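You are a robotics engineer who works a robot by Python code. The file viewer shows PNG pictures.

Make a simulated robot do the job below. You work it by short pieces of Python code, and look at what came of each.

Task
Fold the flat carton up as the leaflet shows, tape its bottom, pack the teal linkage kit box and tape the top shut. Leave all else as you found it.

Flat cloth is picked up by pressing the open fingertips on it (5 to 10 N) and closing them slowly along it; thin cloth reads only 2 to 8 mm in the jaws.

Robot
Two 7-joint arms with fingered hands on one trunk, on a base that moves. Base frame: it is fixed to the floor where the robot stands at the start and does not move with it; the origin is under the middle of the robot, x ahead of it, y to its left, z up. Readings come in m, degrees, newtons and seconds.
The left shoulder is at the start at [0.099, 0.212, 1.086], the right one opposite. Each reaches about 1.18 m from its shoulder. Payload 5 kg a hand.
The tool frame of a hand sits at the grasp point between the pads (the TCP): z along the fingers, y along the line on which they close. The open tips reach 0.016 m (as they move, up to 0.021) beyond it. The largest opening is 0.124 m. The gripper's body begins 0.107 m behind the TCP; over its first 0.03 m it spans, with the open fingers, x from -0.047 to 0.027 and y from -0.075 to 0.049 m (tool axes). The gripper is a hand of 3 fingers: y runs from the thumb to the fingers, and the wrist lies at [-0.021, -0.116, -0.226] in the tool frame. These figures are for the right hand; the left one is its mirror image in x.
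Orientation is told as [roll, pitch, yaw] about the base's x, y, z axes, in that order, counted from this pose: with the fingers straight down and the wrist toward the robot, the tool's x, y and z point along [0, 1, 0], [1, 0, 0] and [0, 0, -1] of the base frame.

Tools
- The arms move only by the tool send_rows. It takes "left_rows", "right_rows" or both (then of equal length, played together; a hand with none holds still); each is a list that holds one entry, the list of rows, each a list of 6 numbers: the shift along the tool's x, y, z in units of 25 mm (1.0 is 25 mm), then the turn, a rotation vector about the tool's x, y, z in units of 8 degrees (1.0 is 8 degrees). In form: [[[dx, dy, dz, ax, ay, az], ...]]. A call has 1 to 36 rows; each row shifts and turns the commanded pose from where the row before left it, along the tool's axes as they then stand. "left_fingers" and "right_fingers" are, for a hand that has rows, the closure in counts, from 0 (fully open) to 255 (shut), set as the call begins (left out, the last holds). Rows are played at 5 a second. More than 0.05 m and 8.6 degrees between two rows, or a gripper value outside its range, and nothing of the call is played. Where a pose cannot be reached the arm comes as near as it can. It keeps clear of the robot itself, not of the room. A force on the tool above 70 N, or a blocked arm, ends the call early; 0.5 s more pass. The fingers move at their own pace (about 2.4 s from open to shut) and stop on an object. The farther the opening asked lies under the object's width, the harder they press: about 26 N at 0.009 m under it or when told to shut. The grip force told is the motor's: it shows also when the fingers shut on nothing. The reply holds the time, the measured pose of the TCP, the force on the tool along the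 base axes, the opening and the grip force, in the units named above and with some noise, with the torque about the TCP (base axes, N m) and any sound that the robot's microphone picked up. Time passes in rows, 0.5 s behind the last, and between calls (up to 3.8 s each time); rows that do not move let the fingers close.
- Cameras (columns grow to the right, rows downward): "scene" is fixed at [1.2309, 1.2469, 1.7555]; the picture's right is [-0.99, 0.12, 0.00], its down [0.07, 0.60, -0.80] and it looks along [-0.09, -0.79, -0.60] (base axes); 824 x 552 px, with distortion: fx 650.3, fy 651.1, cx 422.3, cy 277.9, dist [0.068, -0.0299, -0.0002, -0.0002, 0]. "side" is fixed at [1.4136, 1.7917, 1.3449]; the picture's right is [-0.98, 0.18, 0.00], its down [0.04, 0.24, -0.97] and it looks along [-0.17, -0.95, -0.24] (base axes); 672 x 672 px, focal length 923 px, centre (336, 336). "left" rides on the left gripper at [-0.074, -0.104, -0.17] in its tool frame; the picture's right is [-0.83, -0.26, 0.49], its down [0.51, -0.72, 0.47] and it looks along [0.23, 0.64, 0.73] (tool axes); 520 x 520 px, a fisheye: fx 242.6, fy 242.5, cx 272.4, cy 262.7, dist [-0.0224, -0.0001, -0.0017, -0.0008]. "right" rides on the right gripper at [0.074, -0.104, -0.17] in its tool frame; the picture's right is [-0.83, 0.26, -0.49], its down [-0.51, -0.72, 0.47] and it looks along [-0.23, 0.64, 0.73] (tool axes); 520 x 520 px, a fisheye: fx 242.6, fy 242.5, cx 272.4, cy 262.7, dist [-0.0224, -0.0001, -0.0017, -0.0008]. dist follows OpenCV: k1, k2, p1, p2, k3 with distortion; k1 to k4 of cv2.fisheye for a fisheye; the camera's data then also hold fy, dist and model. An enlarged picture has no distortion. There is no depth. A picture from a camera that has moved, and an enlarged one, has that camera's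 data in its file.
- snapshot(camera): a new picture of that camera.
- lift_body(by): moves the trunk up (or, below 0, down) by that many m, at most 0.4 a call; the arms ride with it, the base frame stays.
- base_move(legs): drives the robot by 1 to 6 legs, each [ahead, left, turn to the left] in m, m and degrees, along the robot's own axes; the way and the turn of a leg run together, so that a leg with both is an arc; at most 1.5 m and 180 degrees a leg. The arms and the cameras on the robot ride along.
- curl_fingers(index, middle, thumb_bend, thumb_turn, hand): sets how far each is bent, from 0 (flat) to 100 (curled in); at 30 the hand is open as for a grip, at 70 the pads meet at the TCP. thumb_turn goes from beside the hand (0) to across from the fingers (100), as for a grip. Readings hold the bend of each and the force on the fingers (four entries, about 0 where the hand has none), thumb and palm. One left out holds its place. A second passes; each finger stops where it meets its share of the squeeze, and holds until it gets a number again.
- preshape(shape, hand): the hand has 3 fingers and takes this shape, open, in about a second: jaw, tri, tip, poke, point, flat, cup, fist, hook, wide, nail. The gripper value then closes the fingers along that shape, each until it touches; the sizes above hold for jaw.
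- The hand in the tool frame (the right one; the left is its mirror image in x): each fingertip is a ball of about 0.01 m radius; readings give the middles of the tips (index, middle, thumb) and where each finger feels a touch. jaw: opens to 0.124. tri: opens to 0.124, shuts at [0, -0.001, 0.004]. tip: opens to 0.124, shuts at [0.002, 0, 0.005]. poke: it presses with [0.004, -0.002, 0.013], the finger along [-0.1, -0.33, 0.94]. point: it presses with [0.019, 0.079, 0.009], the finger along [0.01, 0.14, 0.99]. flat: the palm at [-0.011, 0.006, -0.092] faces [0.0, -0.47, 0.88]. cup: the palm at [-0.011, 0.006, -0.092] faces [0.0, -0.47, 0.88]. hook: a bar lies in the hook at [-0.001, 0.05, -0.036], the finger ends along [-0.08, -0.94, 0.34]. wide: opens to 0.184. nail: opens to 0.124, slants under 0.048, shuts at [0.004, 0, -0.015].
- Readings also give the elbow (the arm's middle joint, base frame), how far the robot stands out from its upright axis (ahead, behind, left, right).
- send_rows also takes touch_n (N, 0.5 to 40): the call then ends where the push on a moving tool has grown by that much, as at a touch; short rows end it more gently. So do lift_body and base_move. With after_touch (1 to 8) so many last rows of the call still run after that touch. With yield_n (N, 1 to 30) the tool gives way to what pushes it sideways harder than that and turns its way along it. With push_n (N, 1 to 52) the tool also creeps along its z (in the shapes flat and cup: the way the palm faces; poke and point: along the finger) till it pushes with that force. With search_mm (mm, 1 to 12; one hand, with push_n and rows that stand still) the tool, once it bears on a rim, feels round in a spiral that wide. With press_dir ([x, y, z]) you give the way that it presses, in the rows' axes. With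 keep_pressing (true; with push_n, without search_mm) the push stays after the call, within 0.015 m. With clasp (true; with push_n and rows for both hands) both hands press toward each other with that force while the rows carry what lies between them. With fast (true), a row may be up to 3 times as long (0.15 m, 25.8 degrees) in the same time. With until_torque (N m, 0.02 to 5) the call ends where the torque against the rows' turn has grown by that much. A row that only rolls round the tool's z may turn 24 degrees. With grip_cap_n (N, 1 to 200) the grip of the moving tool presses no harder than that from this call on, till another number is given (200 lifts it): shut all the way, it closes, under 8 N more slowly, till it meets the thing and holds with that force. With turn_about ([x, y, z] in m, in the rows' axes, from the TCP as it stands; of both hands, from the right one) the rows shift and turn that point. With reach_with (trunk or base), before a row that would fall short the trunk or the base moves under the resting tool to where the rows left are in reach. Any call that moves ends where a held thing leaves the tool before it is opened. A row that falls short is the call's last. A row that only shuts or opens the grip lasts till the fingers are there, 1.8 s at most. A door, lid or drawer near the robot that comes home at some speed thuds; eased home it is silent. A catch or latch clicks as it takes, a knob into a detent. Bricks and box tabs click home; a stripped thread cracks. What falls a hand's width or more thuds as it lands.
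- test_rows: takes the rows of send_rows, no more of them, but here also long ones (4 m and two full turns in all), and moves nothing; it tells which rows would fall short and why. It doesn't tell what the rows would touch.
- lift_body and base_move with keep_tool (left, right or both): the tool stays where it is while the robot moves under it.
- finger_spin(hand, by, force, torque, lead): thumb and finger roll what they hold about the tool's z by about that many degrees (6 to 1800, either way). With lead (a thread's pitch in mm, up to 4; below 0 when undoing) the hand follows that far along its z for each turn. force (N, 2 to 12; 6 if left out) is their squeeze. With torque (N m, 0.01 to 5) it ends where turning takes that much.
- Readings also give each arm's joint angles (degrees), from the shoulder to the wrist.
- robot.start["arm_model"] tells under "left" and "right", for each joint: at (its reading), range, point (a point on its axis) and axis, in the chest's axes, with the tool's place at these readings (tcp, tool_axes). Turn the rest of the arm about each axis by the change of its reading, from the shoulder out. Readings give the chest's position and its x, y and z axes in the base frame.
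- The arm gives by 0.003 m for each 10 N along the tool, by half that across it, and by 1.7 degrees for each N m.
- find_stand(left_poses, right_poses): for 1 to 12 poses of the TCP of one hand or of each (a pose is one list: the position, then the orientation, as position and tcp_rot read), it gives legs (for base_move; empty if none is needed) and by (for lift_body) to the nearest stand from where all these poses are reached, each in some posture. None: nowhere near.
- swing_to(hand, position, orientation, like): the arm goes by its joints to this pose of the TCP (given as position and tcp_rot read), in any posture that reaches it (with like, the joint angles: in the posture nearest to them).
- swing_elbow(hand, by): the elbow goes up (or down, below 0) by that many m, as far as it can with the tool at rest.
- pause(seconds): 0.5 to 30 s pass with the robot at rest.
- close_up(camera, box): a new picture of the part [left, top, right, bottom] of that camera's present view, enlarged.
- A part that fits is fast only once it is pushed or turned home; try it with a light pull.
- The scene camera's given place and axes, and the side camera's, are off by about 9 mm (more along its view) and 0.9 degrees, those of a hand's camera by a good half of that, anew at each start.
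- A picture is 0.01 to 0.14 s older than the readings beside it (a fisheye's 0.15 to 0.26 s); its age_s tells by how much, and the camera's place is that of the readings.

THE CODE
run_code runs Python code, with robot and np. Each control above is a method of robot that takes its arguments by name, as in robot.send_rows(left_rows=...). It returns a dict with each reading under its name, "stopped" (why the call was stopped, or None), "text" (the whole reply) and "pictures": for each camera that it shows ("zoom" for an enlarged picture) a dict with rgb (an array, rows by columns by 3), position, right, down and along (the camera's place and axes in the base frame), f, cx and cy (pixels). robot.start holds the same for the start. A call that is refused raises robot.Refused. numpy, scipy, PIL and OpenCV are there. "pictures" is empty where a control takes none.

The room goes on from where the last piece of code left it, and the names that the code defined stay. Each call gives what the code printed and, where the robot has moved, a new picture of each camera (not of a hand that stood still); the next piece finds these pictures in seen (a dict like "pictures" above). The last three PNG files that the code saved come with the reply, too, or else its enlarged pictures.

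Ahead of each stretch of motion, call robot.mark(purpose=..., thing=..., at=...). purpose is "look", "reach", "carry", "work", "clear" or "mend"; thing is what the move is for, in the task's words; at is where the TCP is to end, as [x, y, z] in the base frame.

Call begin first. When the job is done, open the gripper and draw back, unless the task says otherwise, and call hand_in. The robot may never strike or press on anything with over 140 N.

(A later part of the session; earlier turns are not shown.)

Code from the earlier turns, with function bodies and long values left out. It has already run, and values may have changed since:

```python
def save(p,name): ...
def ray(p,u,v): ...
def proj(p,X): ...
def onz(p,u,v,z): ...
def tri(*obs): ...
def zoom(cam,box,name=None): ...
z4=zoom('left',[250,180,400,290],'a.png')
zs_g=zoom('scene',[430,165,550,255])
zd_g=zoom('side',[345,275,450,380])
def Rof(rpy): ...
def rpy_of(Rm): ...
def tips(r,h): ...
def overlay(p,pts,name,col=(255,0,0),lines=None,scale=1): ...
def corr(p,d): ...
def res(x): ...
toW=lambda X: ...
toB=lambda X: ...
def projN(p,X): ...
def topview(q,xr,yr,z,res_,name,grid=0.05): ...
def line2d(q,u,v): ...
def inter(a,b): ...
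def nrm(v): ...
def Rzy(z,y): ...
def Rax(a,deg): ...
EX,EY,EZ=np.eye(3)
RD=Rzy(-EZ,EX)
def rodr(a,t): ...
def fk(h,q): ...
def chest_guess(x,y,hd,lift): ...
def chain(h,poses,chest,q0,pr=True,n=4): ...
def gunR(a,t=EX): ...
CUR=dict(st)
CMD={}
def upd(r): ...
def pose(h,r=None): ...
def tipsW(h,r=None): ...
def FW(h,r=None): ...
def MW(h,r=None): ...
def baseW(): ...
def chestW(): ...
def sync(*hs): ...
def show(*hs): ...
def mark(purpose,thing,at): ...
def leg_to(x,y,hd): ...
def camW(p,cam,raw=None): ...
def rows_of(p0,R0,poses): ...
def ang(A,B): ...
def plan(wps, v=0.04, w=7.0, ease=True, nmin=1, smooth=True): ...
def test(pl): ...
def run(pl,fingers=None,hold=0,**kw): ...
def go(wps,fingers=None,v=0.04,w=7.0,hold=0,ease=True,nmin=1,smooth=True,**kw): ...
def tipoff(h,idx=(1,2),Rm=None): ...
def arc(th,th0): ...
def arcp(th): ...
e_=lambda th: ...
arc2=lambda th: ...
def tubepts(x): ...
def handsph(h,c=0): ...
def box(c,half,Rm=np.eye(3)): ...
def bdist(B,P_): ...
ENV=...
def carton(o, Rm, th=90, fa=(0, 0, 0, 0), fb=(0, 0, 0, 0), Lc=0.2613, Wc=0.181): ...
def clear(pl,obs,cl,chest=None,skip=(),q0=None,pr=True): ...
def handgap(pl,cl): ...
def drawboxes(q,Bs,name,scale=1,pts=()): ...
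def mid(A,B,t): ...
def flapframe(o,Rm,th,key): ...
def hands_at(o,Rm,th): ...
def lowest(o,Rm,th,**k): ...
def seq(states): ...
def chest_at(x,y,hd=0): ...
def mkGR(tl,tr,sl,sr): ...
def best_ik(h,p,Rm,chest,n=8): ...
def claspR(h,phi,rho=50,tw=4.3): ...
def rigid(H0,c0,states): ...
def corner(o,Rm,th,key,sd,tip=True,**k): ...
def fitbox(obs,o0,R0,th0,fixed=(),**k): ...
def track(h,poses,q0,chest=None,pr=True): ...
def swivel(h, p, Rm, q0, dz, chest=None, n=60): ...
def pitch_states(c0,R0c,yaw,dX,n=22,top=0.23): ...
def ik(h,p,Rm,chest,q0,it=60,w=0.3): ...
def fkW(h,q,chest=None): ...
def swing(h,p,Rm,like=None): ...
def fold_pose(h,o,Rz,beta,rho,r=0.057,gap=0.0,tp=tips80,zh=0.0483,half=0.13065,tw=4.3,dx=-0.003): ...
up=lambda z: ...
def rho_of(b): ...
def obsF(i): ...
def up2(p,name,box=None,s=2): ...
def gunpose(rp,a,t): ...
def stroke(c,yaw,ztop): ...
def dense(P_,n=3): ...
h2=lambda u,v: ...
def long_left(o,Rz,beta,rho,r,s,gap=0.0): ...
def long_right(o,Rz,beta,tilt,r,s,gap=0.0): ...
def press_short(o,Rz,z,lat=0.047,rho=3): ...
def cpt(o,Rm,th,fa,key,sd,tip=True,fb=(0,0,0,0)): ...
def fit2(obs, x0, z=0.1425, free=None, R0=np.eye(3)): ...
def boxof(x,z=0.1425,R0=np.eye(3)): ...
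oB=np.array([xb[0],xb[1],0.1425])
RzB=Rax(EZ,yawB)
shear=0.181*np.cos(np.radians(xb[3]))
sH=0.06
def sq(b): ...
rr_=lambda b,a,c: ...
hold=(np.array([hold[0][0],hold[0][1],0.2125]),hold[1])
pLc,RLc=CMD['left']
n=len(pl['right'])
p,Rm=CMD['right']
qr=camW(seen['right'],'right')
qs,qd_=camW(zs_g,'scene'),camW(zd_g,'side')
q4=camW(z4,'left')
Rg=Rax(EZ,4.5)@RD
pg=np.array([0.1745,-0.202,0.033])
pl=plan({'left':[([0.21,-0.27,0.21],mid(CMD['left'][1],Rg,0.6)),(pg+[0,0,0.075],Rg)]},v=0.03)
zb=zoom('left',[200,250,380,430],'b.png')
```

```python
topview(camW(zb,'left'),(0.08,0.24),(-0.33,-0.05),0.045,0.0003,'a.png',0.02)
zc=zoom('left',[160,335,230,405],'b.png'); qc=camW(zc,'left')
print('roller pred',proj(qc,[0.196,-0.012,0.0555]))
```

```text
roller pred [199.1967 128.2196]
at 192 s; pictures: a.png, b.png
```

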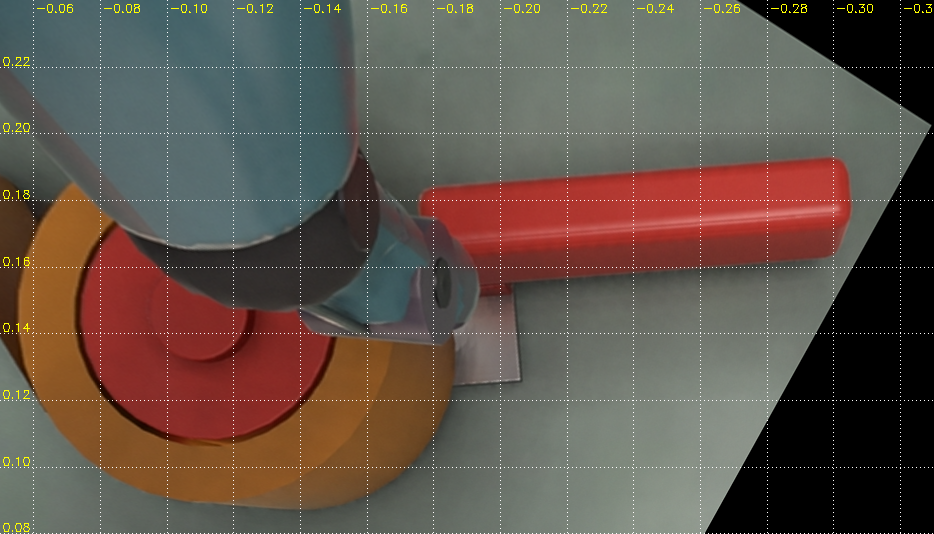

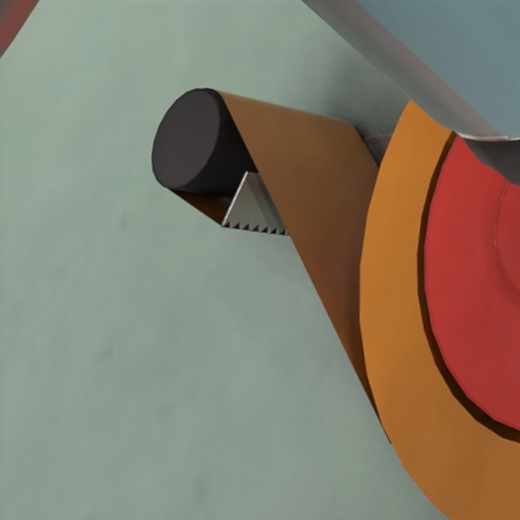

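```python
print('roller top',onz(qc,188,139,0.0555),'blade tip',onz(qc,222,225,0.053),'blade root',onz(qc,246,172,0.053))
sync('left'); pg=np.array([0.1745,-0.203,0.034])
go({'left':[(pg,Rg)]},v=0.02,hold=1)
r=run({'left':[CMD['left']]*6},fingers={'left':255},grip_cap_n=200); show('left'); print(tipsW('left'),CUR.get('left_touch'),CUR['left_fingertips'])
zb=zoom('left',[200,230,380,410],'b.png')
```

```text
roller top [ 0.1945 -0.0082  0.0555] blade tip [ 0.1709 -0.0195  0.053 ] blade root [ 0.1811 -0.0267  0.053 ]
t 196.4 stopped: None
left p [ 0.1739 -0.2037  0.0328] z [ 0. -0. -1.] y [1.   0.08 0.  ] F [-0.7 -0.1  0.6] M [-0.   -0.06 -0.01] w 0.0176 g 25.8 ff [14.9, 7.5, 0.0, 0.1, 22.3, 0.1] q [ 36.  46. -25. 108.  30. -72.  35.]
[[ 0.1913 -0.2103  0.028 ]
 [ 0.1905 -0.1867  0.0285]
 [ 0.1558 -0.205   0.0298]] [[-0.008, 0.0108, 0.0046], [0.0164, 0.0115, 0.0036], [-0.0002, -0.0105, 0.0031]] [[-0.008, 0.0168, 0.0048], [0.0156, 0.0179, 0.0043], [0.0002, -0.0181, 0.0029]]
at 196 s; pictures: scene, left, side, b.png
```

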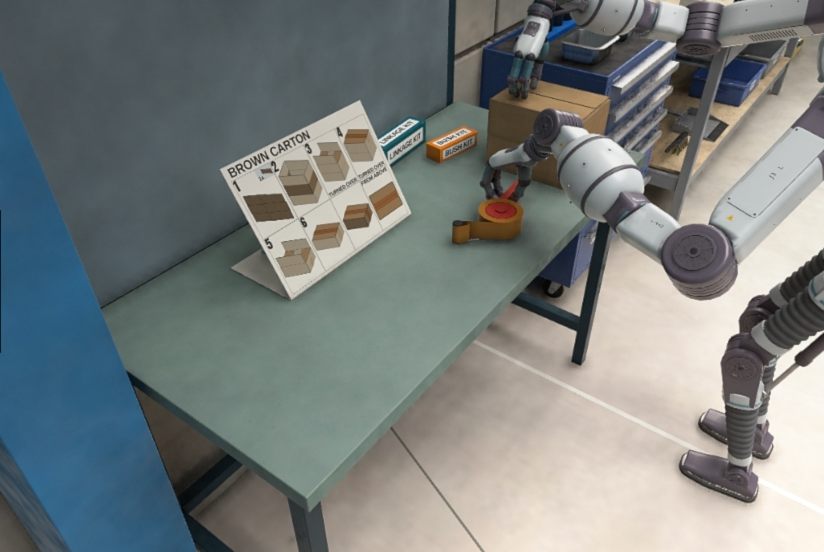

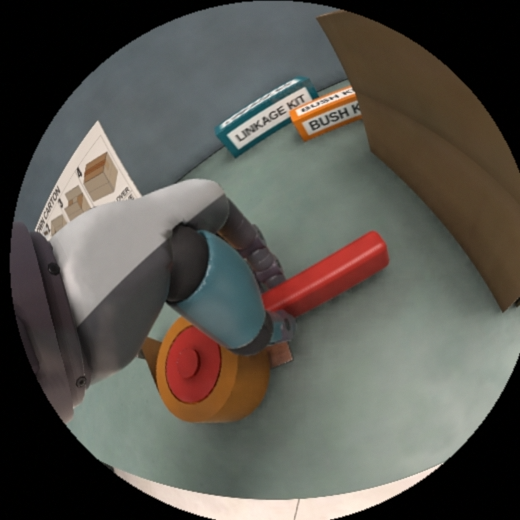

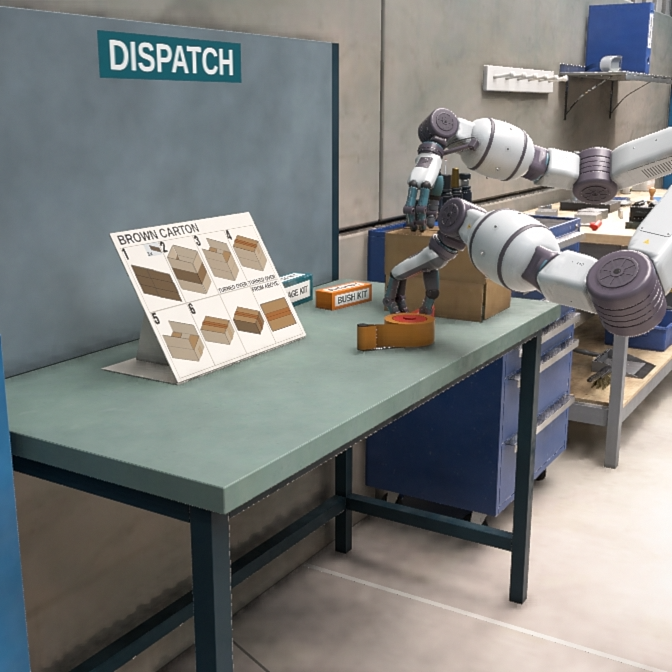

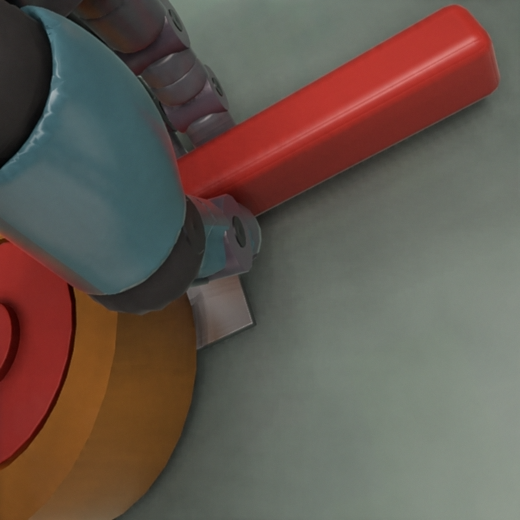

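```python
sync('left'); pG0,RG0=CMD['left']
GP={k:RG0.T@(np.array(v)-pG0) for k,v in dict(roller=[0.195,-0.010,0.028],roll=[0.143,-0.1195,0.028],blade=[0.171,-0.022,0.028],tail=[0.183,-0.305,0.029]).items()}; print(GP)
piv=np.array([0.195,0.002,0.0]); axp=RG0[:,1]
def tipup(a,lift): Q=Rax(axp,-a); return piv+Q@(pG0-piv)+EZ*lift,Q@RG0
mark('carry','tape gun',tipup(90,0.02)[0])
r=run({'left':[tipup(a,l) for a,l in[(1,0.001),(3,0.003),(7,0.005),(12,0.006),(16,0.006),(18,0.006)]]},hold=3); show('left'); print(CUR.get('left_touch'))
zb=zoom('side',[330,230,480,380],'b.png')
```

```text
{'roller': array([0.1913, 0.0368, 0.0046]), 'roll': array([ 0.0864, -0.024 ,  0.0045]), 'blade': array([0.1813, 0.0119, 0.0045]), 'tail': array([-0.1017,  0.0008,  0.0039])}
t 198.3 stopped: None
left p [ 0.1734 -0.1839  0.1021] z [ 0.02 -0.31 -0.95] y [ 1.    0.07 -0.  ] F [-0.4 -0.4 -1.8] M [-0.07 -0.07  0.03] w 0.0167 g 25.7 ff [15.4, 6.8, 0.0, 0.0, 22.4, 0.0] q [ 33.  50. -14. 107.  52. -67.  32.]
[[-0.0078, 0.0113, 0.0043], [0.0159, 0.011, 0.0053], [0.0003, -0.0111, 0.0022]]
at 198 s; pictures: scene, left, side, b.png
```

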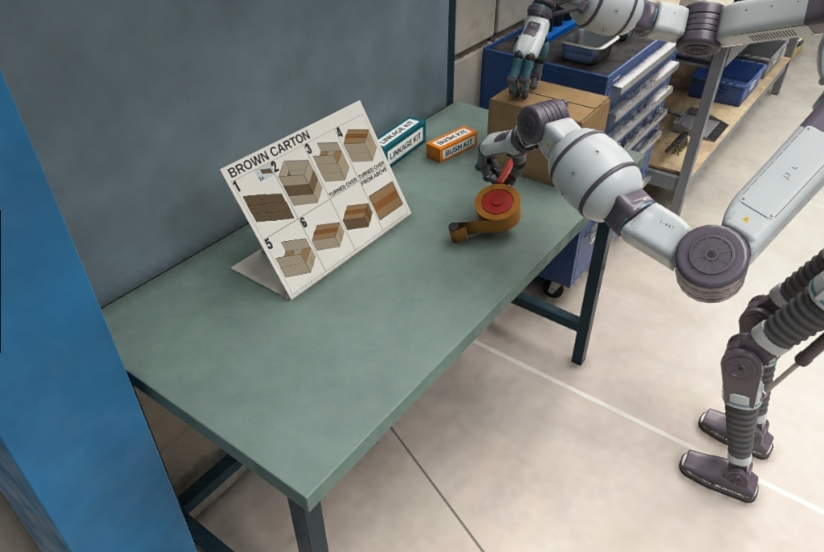

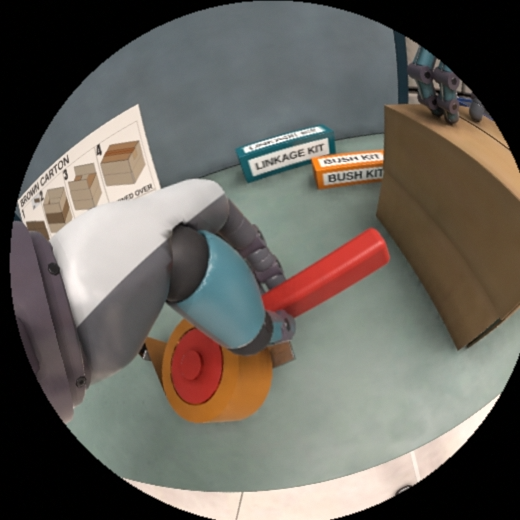

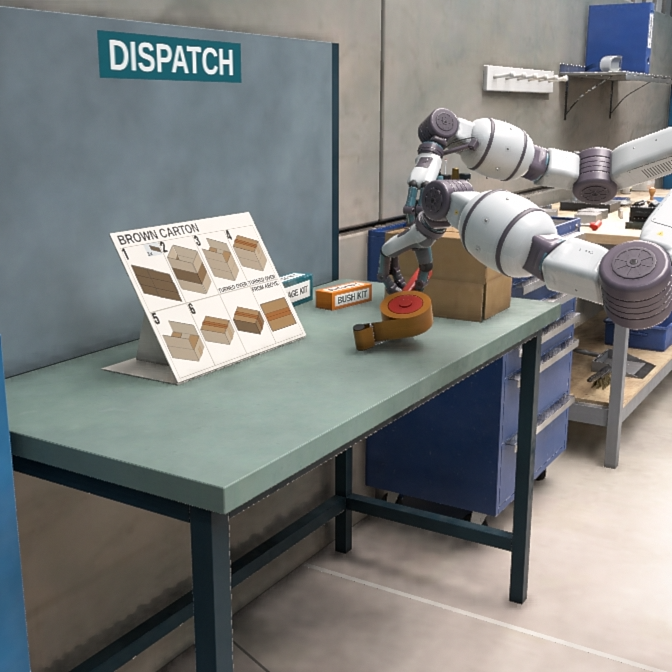

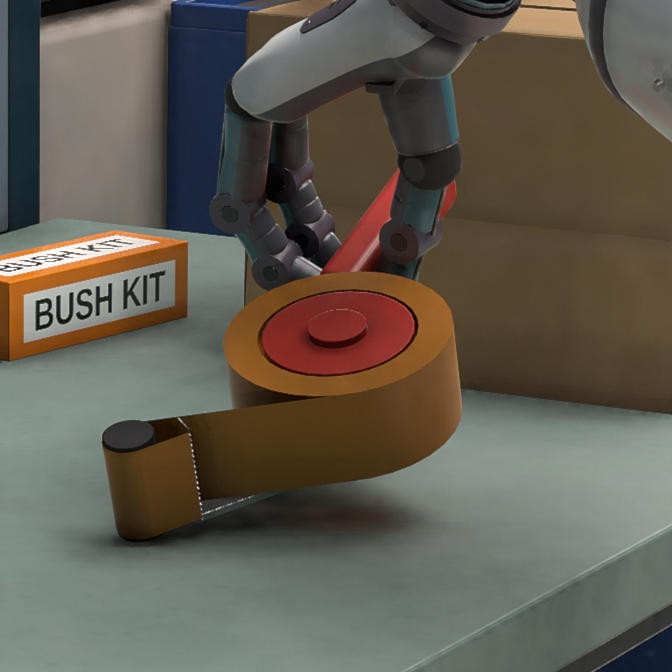

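```python
def gunpose(rp,a,t,gp=None):
    Rm,u,v=gunR(a,t); return np.array(rp)-Rm@(GP['roller'] if gp is None else gp),Rm
def gunsph():
    S_=[]
    for z in(-0.016,0,0.016): S_.append(np.r_[GP['roller']+[0,0,z],0.012])
    for a in np.radians(np.arange(0,360,30)):
        for z in(-0.018,0.018): S_.append(np.r_[GP['roll']+[0.044*np.cos(a),0.044*np.sin(a),z],0.01])
    for s in np.linspace(0,1,6): S_.append(np.r_[GP['tail']*s+np.array([0.02,0,0.004])*(1-s),0.015])
    for z in(-0.023,0,0.023): S_.append(np.r_[GP['blade']+[0,0,z],0.001])
    return np.array(S_)
def gunclear(poses,obs):
    S_=gunsph(); best={}
    for i,(p,Rm) in enumerate(poses):
        P_=p+S_[:,:3]@Rm.T
        for k,B in obs.items():
            d=bdist(B,P_)-S_[:,3]; j=int(d.argmin())
            if k not in best or d[j]<best[k][0]: best[k]=(round(float(d[j]),3),i,j)
    print('gun',sorted([(v,k) for k,v in best.items()])[:4])
ENV2={k:v for k,v in ENV.items() if not k.startswith('gun')}
yawT=0.9; tT=Rax(EZ,yawT)@EX; nT=Rax(EZ,yawT)@EY; cT=np.array([0.2165,-0.4775,0.0]); ZTOP=0.195; HL=0.1305
BOX={'box':box(cT+[0,0,ZTOP/2],[HL,0.092,ZTOP/2],Rax(EZ,yawT))}
pre=gunpose(cT-tT*(HL+0.012+0.02)+EZ*(ZTOP-0.055),84,tT)
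g1=tipup(45,0.02); g2=gunpose([0.11,-0.12,0.07],86,tT); g2=(g2[0],mid(g1[1],g2[1],0.9)); g3=gunpose([0.045,-0.33,0.13],84,tT)
pl=plan({'left':[tipup(30,0.008),g1,g2,g3,pre]},v=0.03,w=6)
gunclear(pl['left'],{**ENV2,**BOX}); clear(pl,{**ENV2,**BOX},{'left':240}); Q=track('left',pl['left'],CUR['left_joint angles']); test(pl)
print(handgap({'left':pl['left'],'right':[pose('right')]*len(pl['left'])},{'left':240,'right':156}))
```

```text
gun [((0.009, 0, 2), 'table'), ((0.02, 25, 0), 'box'), ((0.149, 1, 2), 'leaf'), ((0.154, 0, 2), 'leafbase')]
left [((0.086, 0, 23), 'table'), ((0.103, 23, 16), 'box'), ((0.196, 0, 16), 'leaf'), ((0.206, 0, 16), 'leafbase'), ((0.276, 0, 8), 'bush')] margin (11, 0.0, 23) maxerr 0.0 [ 20.  31.  -6. 133.  73. -45.  70.]
left end [ 20.  32.  -6. 133.  73. -44.  70.] max step 8 min|q6| 44 max err 0.000 margins [ 75.  55. 124.  11.  49.  47. 102.]
26 rows: every row is in reach
(0.142, 25)
at 198 s; pictures: scene, side
```

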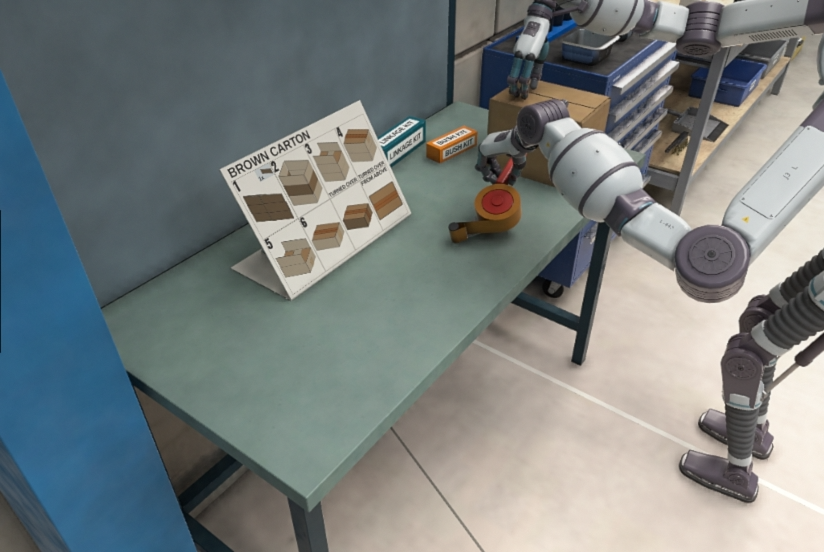

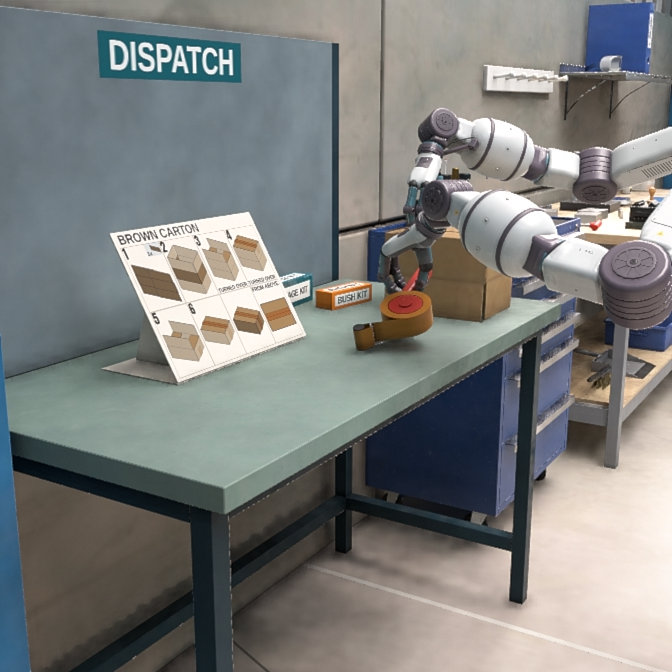

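```python
import inspect
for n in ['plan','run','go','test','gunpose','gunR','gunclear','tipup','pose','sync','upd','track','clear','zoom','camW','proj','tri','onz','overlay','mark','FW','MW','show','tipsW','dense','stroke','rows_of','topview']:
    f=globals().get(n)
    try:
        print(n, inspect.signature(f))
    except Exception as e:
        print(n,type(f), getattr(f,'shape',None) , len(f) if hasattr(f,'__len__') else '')
print(type(pl), {k:len(v) for k,v in pl.items()} if isinstance(pl,dict) else len(pl))
print(pre)
print(GP)
print(pose('left'),pose('right'))
print(CUR.keys())
```

```text
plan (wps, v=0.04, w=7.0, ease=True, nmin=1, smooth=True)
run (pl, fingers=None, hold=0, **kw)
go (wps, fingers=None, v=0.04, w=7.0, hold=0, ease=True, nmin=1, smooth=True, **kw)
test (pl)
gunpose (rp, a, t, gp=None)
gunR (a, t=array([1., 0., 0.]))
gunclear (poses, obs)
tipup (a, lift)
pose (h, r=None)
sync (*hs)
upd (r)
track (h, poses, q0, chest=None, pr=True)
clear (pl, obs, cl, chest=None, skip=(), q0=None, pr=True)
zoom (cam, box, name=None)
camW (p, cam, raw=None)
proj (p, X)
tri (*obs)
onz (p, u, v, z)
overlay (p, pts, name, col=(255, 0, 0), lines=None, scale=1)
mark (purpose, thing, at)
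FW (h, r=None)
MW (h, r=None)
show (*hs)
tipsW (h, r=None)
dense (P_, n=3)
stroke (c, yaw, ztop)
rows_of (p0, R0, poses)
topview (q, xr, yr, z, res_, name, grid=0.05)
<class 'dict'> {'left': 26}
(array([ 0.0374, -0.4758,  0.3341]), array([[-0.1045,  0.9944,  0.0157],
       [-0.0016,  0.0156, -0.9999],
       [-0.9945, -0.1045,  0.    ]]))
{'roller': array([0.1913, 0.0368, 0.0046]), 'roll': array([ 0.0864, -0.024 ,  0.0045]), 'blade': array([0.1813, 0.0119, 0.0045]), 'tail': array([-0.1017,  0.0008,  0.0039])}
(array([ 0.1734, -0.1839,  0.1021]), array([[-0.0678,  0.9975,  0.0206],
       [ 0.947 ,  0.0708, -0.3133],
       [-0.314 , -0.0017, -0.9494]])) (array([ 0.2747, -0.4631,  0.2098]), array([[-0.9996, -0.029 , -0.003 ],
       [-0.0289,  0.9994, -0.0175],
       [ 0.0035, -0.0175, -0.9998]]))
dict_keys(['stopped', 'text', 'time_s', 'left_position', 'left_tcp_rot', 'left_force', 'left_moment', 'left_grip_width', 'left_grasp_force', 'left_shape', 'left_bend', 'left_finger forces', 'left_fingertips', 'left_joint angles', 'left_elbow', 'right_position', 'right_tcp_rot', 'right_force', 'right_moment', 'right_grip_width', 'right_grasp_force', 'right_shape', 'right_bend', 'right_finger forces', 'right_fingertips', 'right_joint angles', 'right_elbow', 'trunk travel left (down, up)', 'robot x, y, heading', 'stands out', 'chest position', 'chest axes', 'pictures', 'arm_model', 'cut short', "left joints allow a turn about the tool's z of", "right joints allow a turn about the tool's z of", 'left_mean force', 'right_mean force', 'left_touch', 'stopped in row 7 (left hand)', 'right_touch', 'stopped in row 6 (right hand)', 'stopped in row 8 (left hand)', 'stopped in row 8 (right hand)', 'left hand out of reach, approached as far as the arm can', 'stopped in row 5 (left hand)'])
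at 198 s; pictures: none, as the robot has not moved
```

```python
from PIL import Image
s=robot.snapshot(camera='scene')['pictures']['scene']; d=robot.snapshot(camera='side')['pictures']['side']; l=robot.snapshot(camera='left')['pictures']['left']
Image.fromarray(s['rgb']).save('a_scene.png'); Image.fromarray(d['rgb']).save('a_side.png'); Image.fromarray(l['rgb']).save('a_left.png')
print(CMD.keys() if isinstance(CMD,dict) else CMD)
print(pl['left'][0], pl['left'][-1])
```

```text
dict_keys(['left', 'right'])
(array([ 0.1717, -0.1801,  0.1065]), array([[-0.0751,  0.9967,  0.0313],
       [ 0.9356,  0.0812, -0.3435],
       [-0.3449,  0.0035, -0.9386]])) (array([ 0.0374, -0.4758,  0.3341]), array([[-0.1045,  0.9944,  0.0157],
       [-0.0016,  0.0156, -0.9999],
       [-0.9945, -0.1045, -0.    ]]))
at 198 s; pictures: a_scene.png, a_side.png, a_left.png
```

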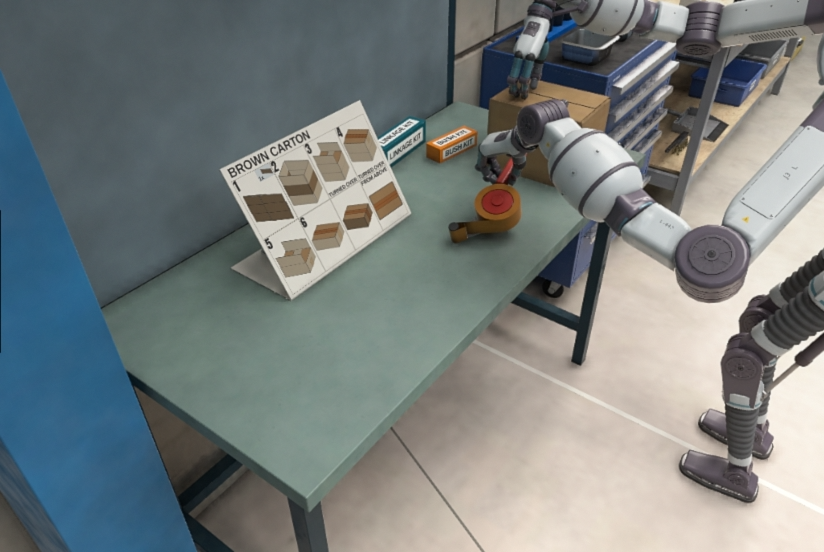

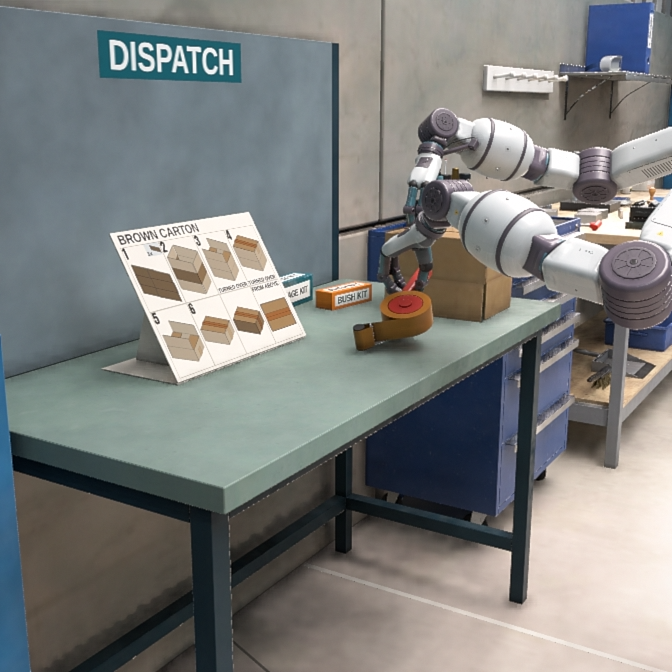

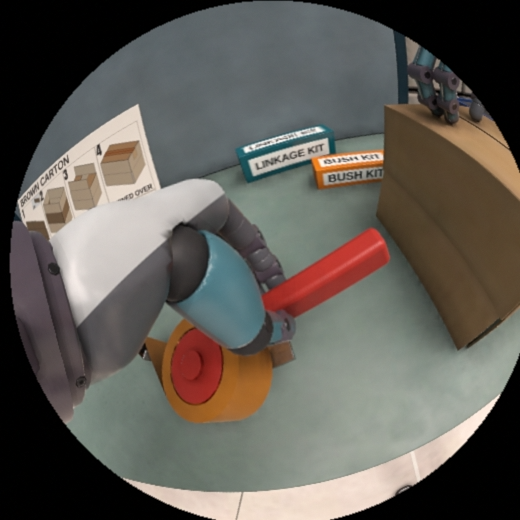

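```python
z=zoom('side',[105,205,310,390],'a_leaf.png'); z2=zoom('side',[340,250,460,370],'a_gun.png'); z3=zoom('scene',[435,150,545,260],'a_gun2.png')
```

```text
at 198 s; pictures: a_leaf.png, a_gun.png, a_gun2.png
```

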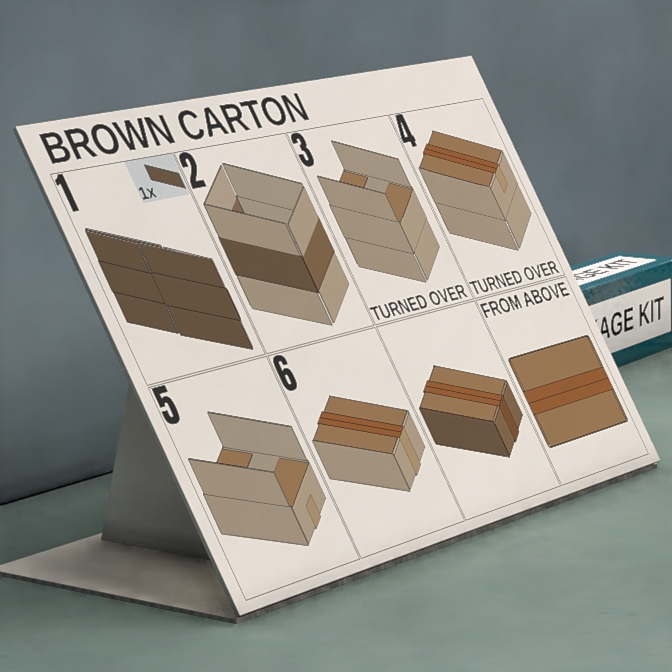

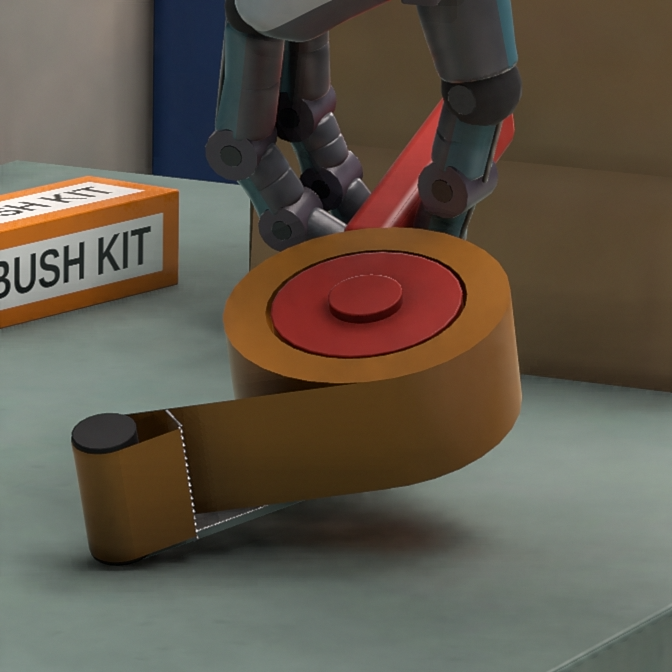

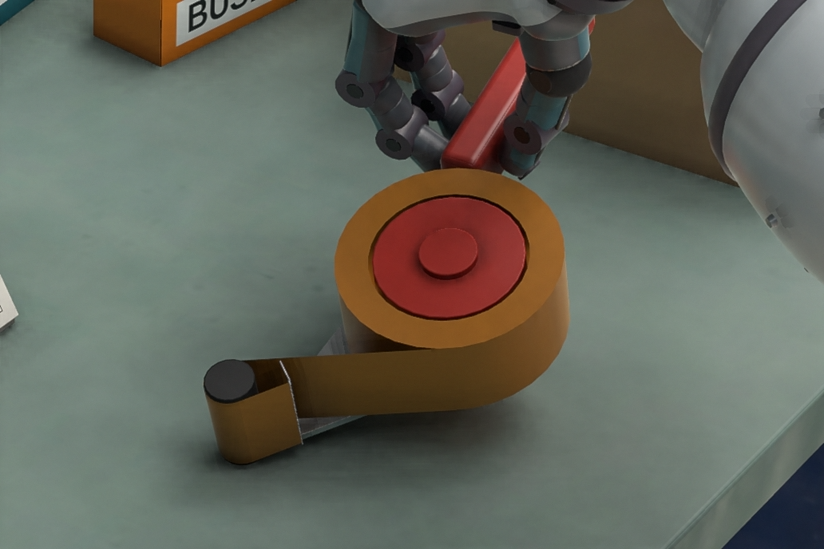

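```python
mark('carry','tape gun',pre[0])
r=run(pl,hold=2)
show('left','right')
print(r['stopped'])
```

```text
t 204.1 stopped: None
left p [ 0.039  -0.4752  0.3373] z [ 0.01 -1.    0.  ] y [ 0.99  0.01 -0.11] F [-0.2 -0.6 -3.2] M [ 0.07 -0.09  0.02] w 0.0173 g 26.5 ff [14.6, 8.7, 0.0, 0.0, 22.9, 0.0] q [ 20.  32.  -6. 133.  73. -45.  70.]
right p [ 0.2747 -0.4631  0.2098] z [-0.   -0.02 -1.  ] y [-0.03  1.   -0.02] F [-0.7  1.8 12.9] M [ 0.17  0.07 -0.01] w 0.0472 g 0.9 ff [4.6, 3.9, 0.0, 0.0, 3.2, 0.0] q [ 81.  15. -52.  71.  82. -84. -46.]
None
at 204 s; pictures: scene, left, side
```

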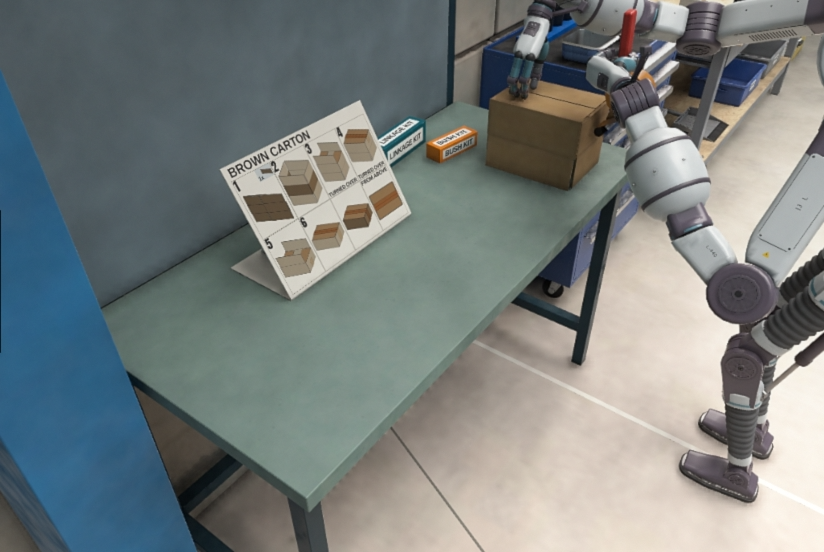

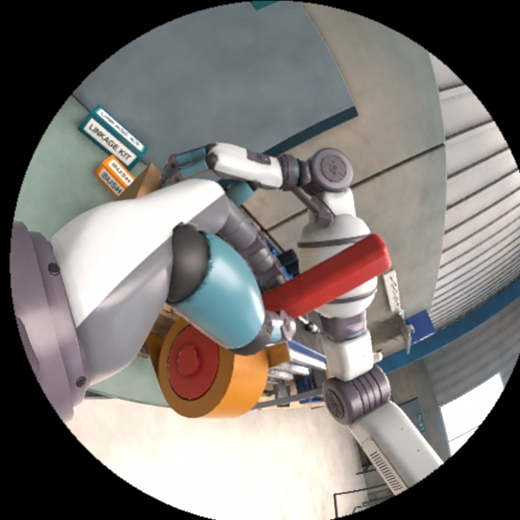

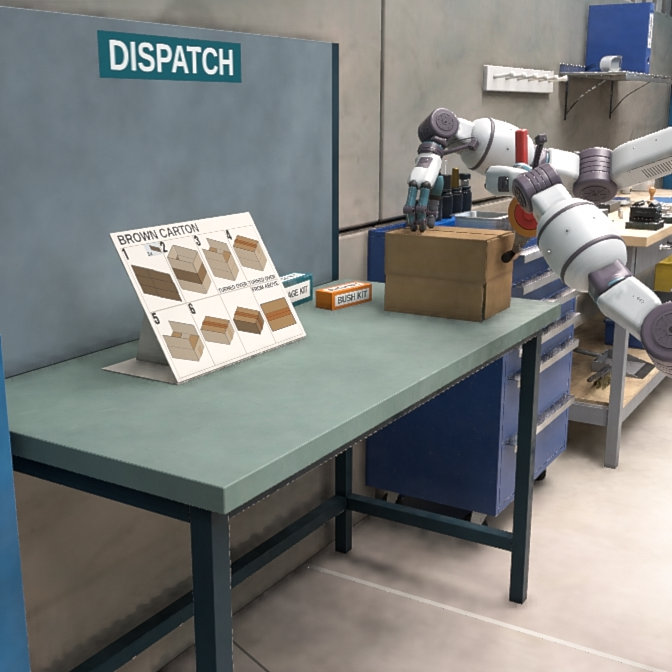

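```python
import cv2
def gunW(h='left',gp=None):
    p,R=pose(h); gp=gp or GP
    return {k:p+R@v for k,v in gp.items()}
def gun_overlay(cam,bx,name,extra=None):
    z=zoom(cam,bx)
    p,R=pose('left')
    img=z['rgb'].copy()
    def P(X): 
        uv=np.array(proj(z,np.array(X))).ravel(); return (int(round(uv[0])),int(round(uv[1])))
    for k,rad in (('roller',0.012),('roll',0.054)):
        for s_ in (-0.025,0.025):
            pts=[P(p+R@(GP[k]+np.array([rad*np.cos(a),rad*np.sin(a),s_]))) for a in np.linspace(0,2*np.pi,25)]
            for a_,b_ in zip(pts[:-1:2],pts[1::2]): cv2.line(img,a_,b_,(0,255,0) if s_<0 else (0,255,255),1)
    cv2.line(img,P(p+R@(GP['blade']+[0,0,-0.025])),P(p+R@(GP['blade']+[0,0,0.025])),(255,0,255),1)
    cv2.circle(img,P(p+R@GP['tail']),3,(255,255,0),1)
    for a_,b_ in (extra or []): cv2.line(img,P(a_),P(b_),(255,0,0),1)
    Image.fromarray(img).save(name); return z
def boxedges(c,t,n,zt,hl=0.1305,hw=0.092):
    c=np.array([c[0],c[1],0.]);Z=np.array([0,0,zt])
    cs=[c+a*hl*t+b*hw*n for a,b in((-1,-1),(1,-1),(1,1),(-1,1))]
    return [(cs[i]+Z,cs[(i+1)%4]+Z) for i in range(4)]+[(q,q+Z) for q in cs]+[(c-hl*t+Z,c+hl*t+Z)]
print(cT,tT,nT,gunW())
zz=zoom('side',[460,180,560,280]); print(type(zz), zz.keys() if isinstance(zz,dict) else '')
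E=boxedges(cT,tT,nT,ZTOP)
gun_overlay('side',[460,180,560,280],'b1.png',E); gun_overlay('scene',[560,60,660,160],'b2.png',E)
zoom('side',[460,180,560,280],'b3.png');
```

```text
[ 0.2165 -0.4775  0.    ] [0.9999 0.0157 0.    ] [-0.0157  0.9999  0.    ] {'roller': array([ 0.0546, -0.4802,  0.1431]), 'roll': array([ 0.0058, -0.4803,  0.254 ]), 'blade': array([ 0.031 , -0.4804,  0.1558]), 'tail': array([ 0.0511, -0.4786,  0.4383])}
<class 'dict'> dict_keys(['position', 'right', 'down', 'along', 'f', 'cx', 'cy', 'age_s', 'rgb'])
at 204 s; pictures: b1.png, b2.png, b3.png
```

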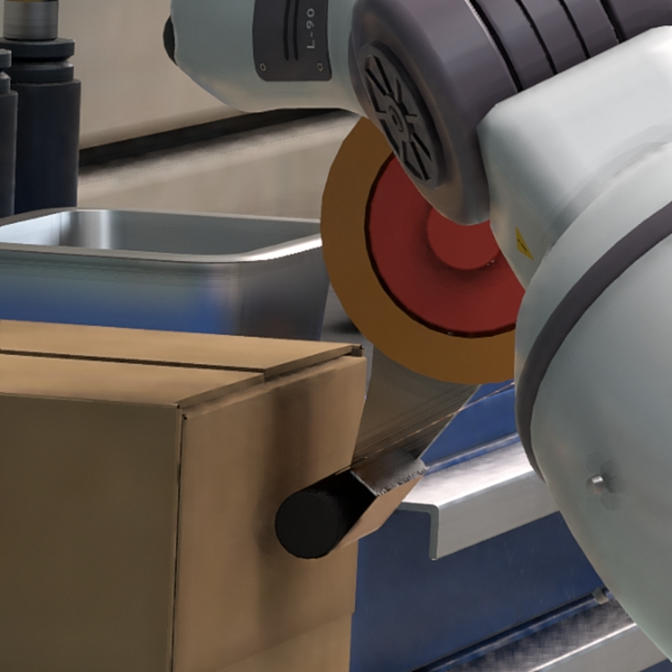

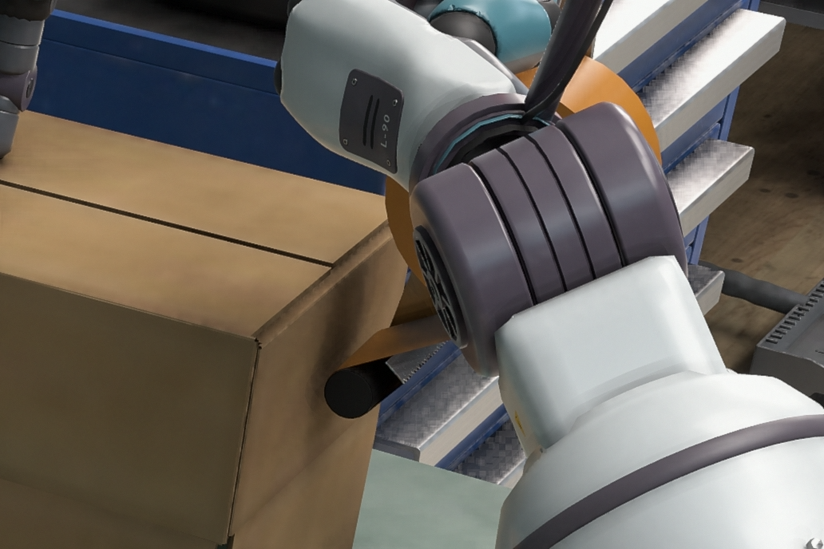

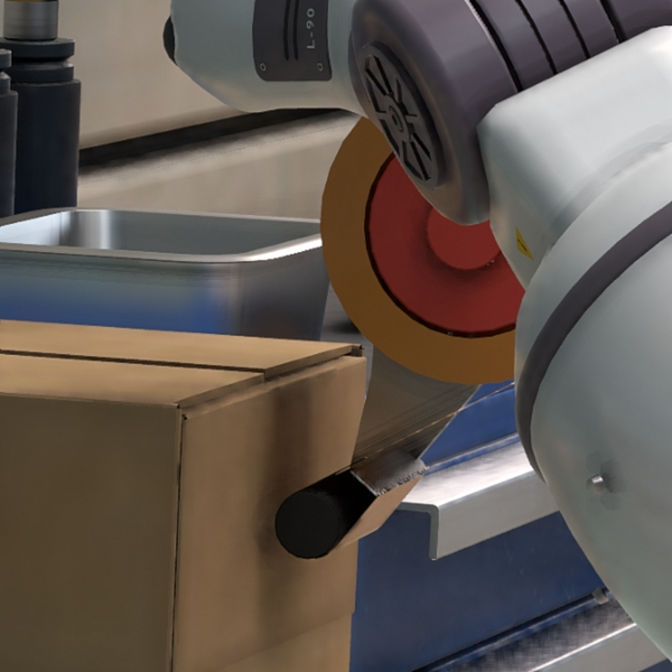

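```python
def gun_overlay(cam,bx,name,extra=None):
    z=zoom(cam,bx); q=camW(z,cam)
    p,R=pose('left')
    img=z['rgb'].copy()
    def P(X): 
        uv=np.array(proj(q,np.array(X))).ravel(); return (int(round(uv[0])),int(round(uv[1])))
    for k,rad in (('roller',0.012),('roll',0.054)):
        for s_ in (-0.025,0.025):
            pts=[P(p+R@(GP[k]+np.array([rad*np.cos(a),rad*np.sin(a),s_]))) for a in np.linspace(0,2*np.pi,25)]
            for a_,b_ in zip(pts[:-1:2],pts[1::2]): cv2.line(img,a_,b_,(0,255,0) if s_<0 else (0,255,255),1)
    cv2.line(img,P(p+R@(GP['blade']+[0,0,-0.025])),P(p+R@(GP['blade']+[0,0,0.025])),(255,0,255),1)
    cv2.circle(img,P(p+R@GP['tail']),3,(255,255,0),1)
    for a_,b_ in (extra or []): cv2.line(img,P(a_),P(b_),(255,0,0),1)
    Image.fromarray(img).save(name); return q
qs=gun_overlay('side',[460,180,560,280],'b1.png',E); qc=gun_overlay('scene',[560,60,660,160],'b2.png',E)
print(tri((qs,310,523),(qc,348,393)))
```

```text
(array([ 0.0611, -0.4588,  0.1461]), [0.0004, 0.0004])
at 204 s; pictures: b1.png, b2.png
```

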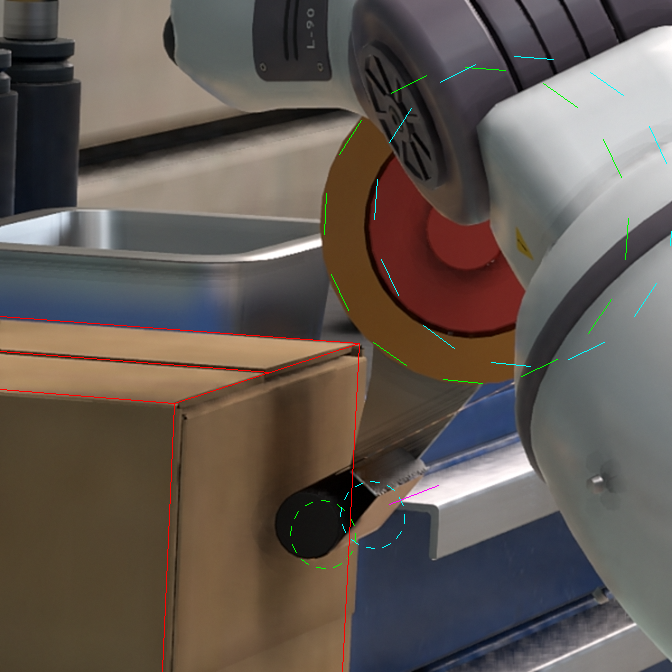

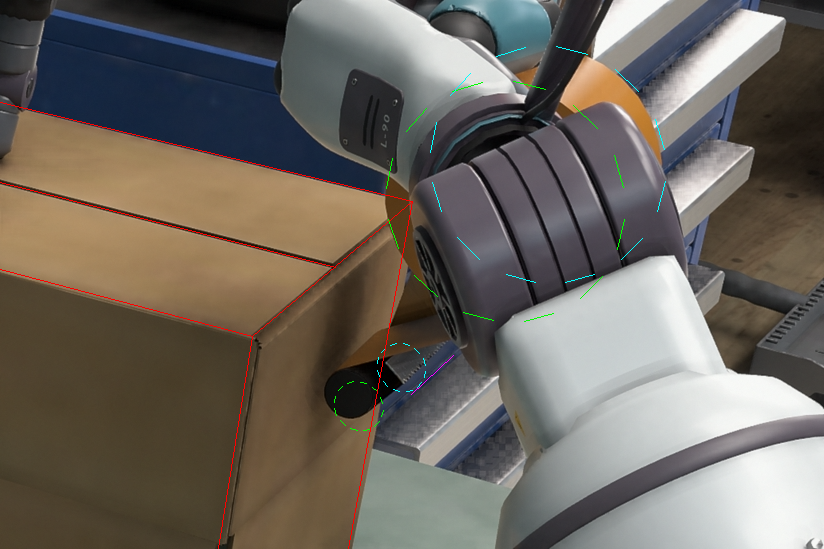

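```python
def onY(q,u,v,Y):
    d=q['along']+q['right']*(u-q['cx'])/q['f']+q['down']*(v-q['cy'])/q['f']
    return q['position']+d*(Y-q['position'][1])/d[1]
print(qs.keys())
try:
    a1=onY(qs,310,523,-0.456); a2=onY(qc,348,393,-0.456); b1=onY(qs,375,497,-0.456); print(a1,a2,b1)
except Exception as e: print(e)
p,R=pose('left')
GP0={k:v.copy() for k,v in GP.items()}
rc=(a1+a2)/2; lr=R.T@(rc-p); lb=R.T@(b1-p); print(lr,lb)
GP['roller']=np.array([lr[0],lr[1],0.005]); GP['blade']=np.array([lb[0],lb[1],0.005])
print(GP)
print(gunpose(np.array([0.07,-0.48,0.14]),84,tT))
print(CMD['left'])
```

```text
dict_keys(['position', 'right', 'down', 'along', 'f', 'cx', 'cy', 'age_s', 'rgb'])
[ 0.0596 -0.456   0.1466] [ 0.0606 -0.456   0.1474] [ 0.0363 -0.456   0.1578]
[ 0.1867  0.042  -0.0196] [ 0.1786  0.0171 -0.0198]
{'roller': array([0.1867, 0.042 , 0.005 ]), 'roll': array([ 0.0864, -0.024 ,  0.0045]), 'blade': array([0.1786, 0.0171, 0.005 ]), 'tail': array([-0.1017,  0.0008,  0.0039])}
(array([ 0.0477, -0.4754,  0.3301]), array([[-0.1045,  0.9944,  0.0157],
       [-0.0016,  0.0156, -0.9999],
       [-0.9945, -0.1045,  0.    ]]))
(array([ 0.0374, -0.4758,  0.3341]), array([[-0.1045,  0.9944,  0.0157],
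       [-0.0016,  0.0156, -0.9999],
       [-0.9945, -0.1045, -0.    ]]))
at 204 s; pictures: none, as the robot has not moved
```

```python
def rp(s,z,dn=0.0,c=None,t=None,n=None):
    c=cT if c is None else c; t=tT if t is None else t; n=nT if n is None else n
    q=np.array([c[0],c[1],0.])+s*t+dn*n; q[2]=z; return q
RR=0.012
tgt=gunpose(rp(-HL-RR+0.007,0.137),84,tT)
mid_=gunpose(rp(-HL-RR-0.004,0.137),84,tT)
mark('work','tape gun: start the tape on the end wall',tgt[0])
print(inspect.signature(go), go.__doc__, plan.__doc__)
pl=plan({'left':[mid_,tgt]},v=0.005,w=4,ease=False)
print(len(pl['left']))
r=run(pl,touch_n=2.5)
show('left','right'); print(r['text'][:300]); print(gunW())
```

```text
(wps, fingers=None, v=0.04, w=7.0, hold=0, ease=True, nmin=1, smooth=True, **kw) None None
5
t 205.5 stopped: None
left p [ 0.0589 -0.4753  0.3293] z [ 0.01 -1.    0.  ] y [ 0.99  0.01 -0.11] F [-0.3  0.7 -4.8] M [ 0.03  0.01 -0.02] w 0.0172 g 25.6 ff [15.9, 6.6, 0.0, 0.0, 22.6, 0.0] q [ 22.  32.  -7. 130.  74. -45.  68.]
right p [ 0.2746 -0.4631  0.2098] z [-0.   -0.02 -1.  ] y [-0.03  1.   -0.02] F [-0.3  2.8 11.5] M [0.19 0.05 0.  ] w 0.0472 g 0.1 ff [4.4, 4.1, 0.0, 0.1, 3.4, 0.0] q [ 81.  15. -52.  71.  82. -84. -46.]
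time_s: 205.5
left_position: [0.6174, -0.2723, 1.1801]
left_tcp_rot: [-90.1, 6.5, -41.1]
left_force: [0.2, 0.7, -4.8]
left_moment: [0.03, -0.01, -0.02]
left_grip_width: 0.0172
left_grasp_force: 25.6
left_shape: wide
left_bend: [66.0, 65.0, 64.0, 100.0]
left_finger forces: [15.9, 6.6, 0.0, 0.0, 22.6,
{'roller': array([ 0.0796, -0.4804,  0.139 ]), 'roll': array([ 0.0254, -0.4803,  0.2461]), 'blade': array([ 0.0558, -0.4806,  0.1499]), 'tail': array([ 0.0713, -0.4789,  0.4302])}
at 205 s; pictures: scene, left, side
```

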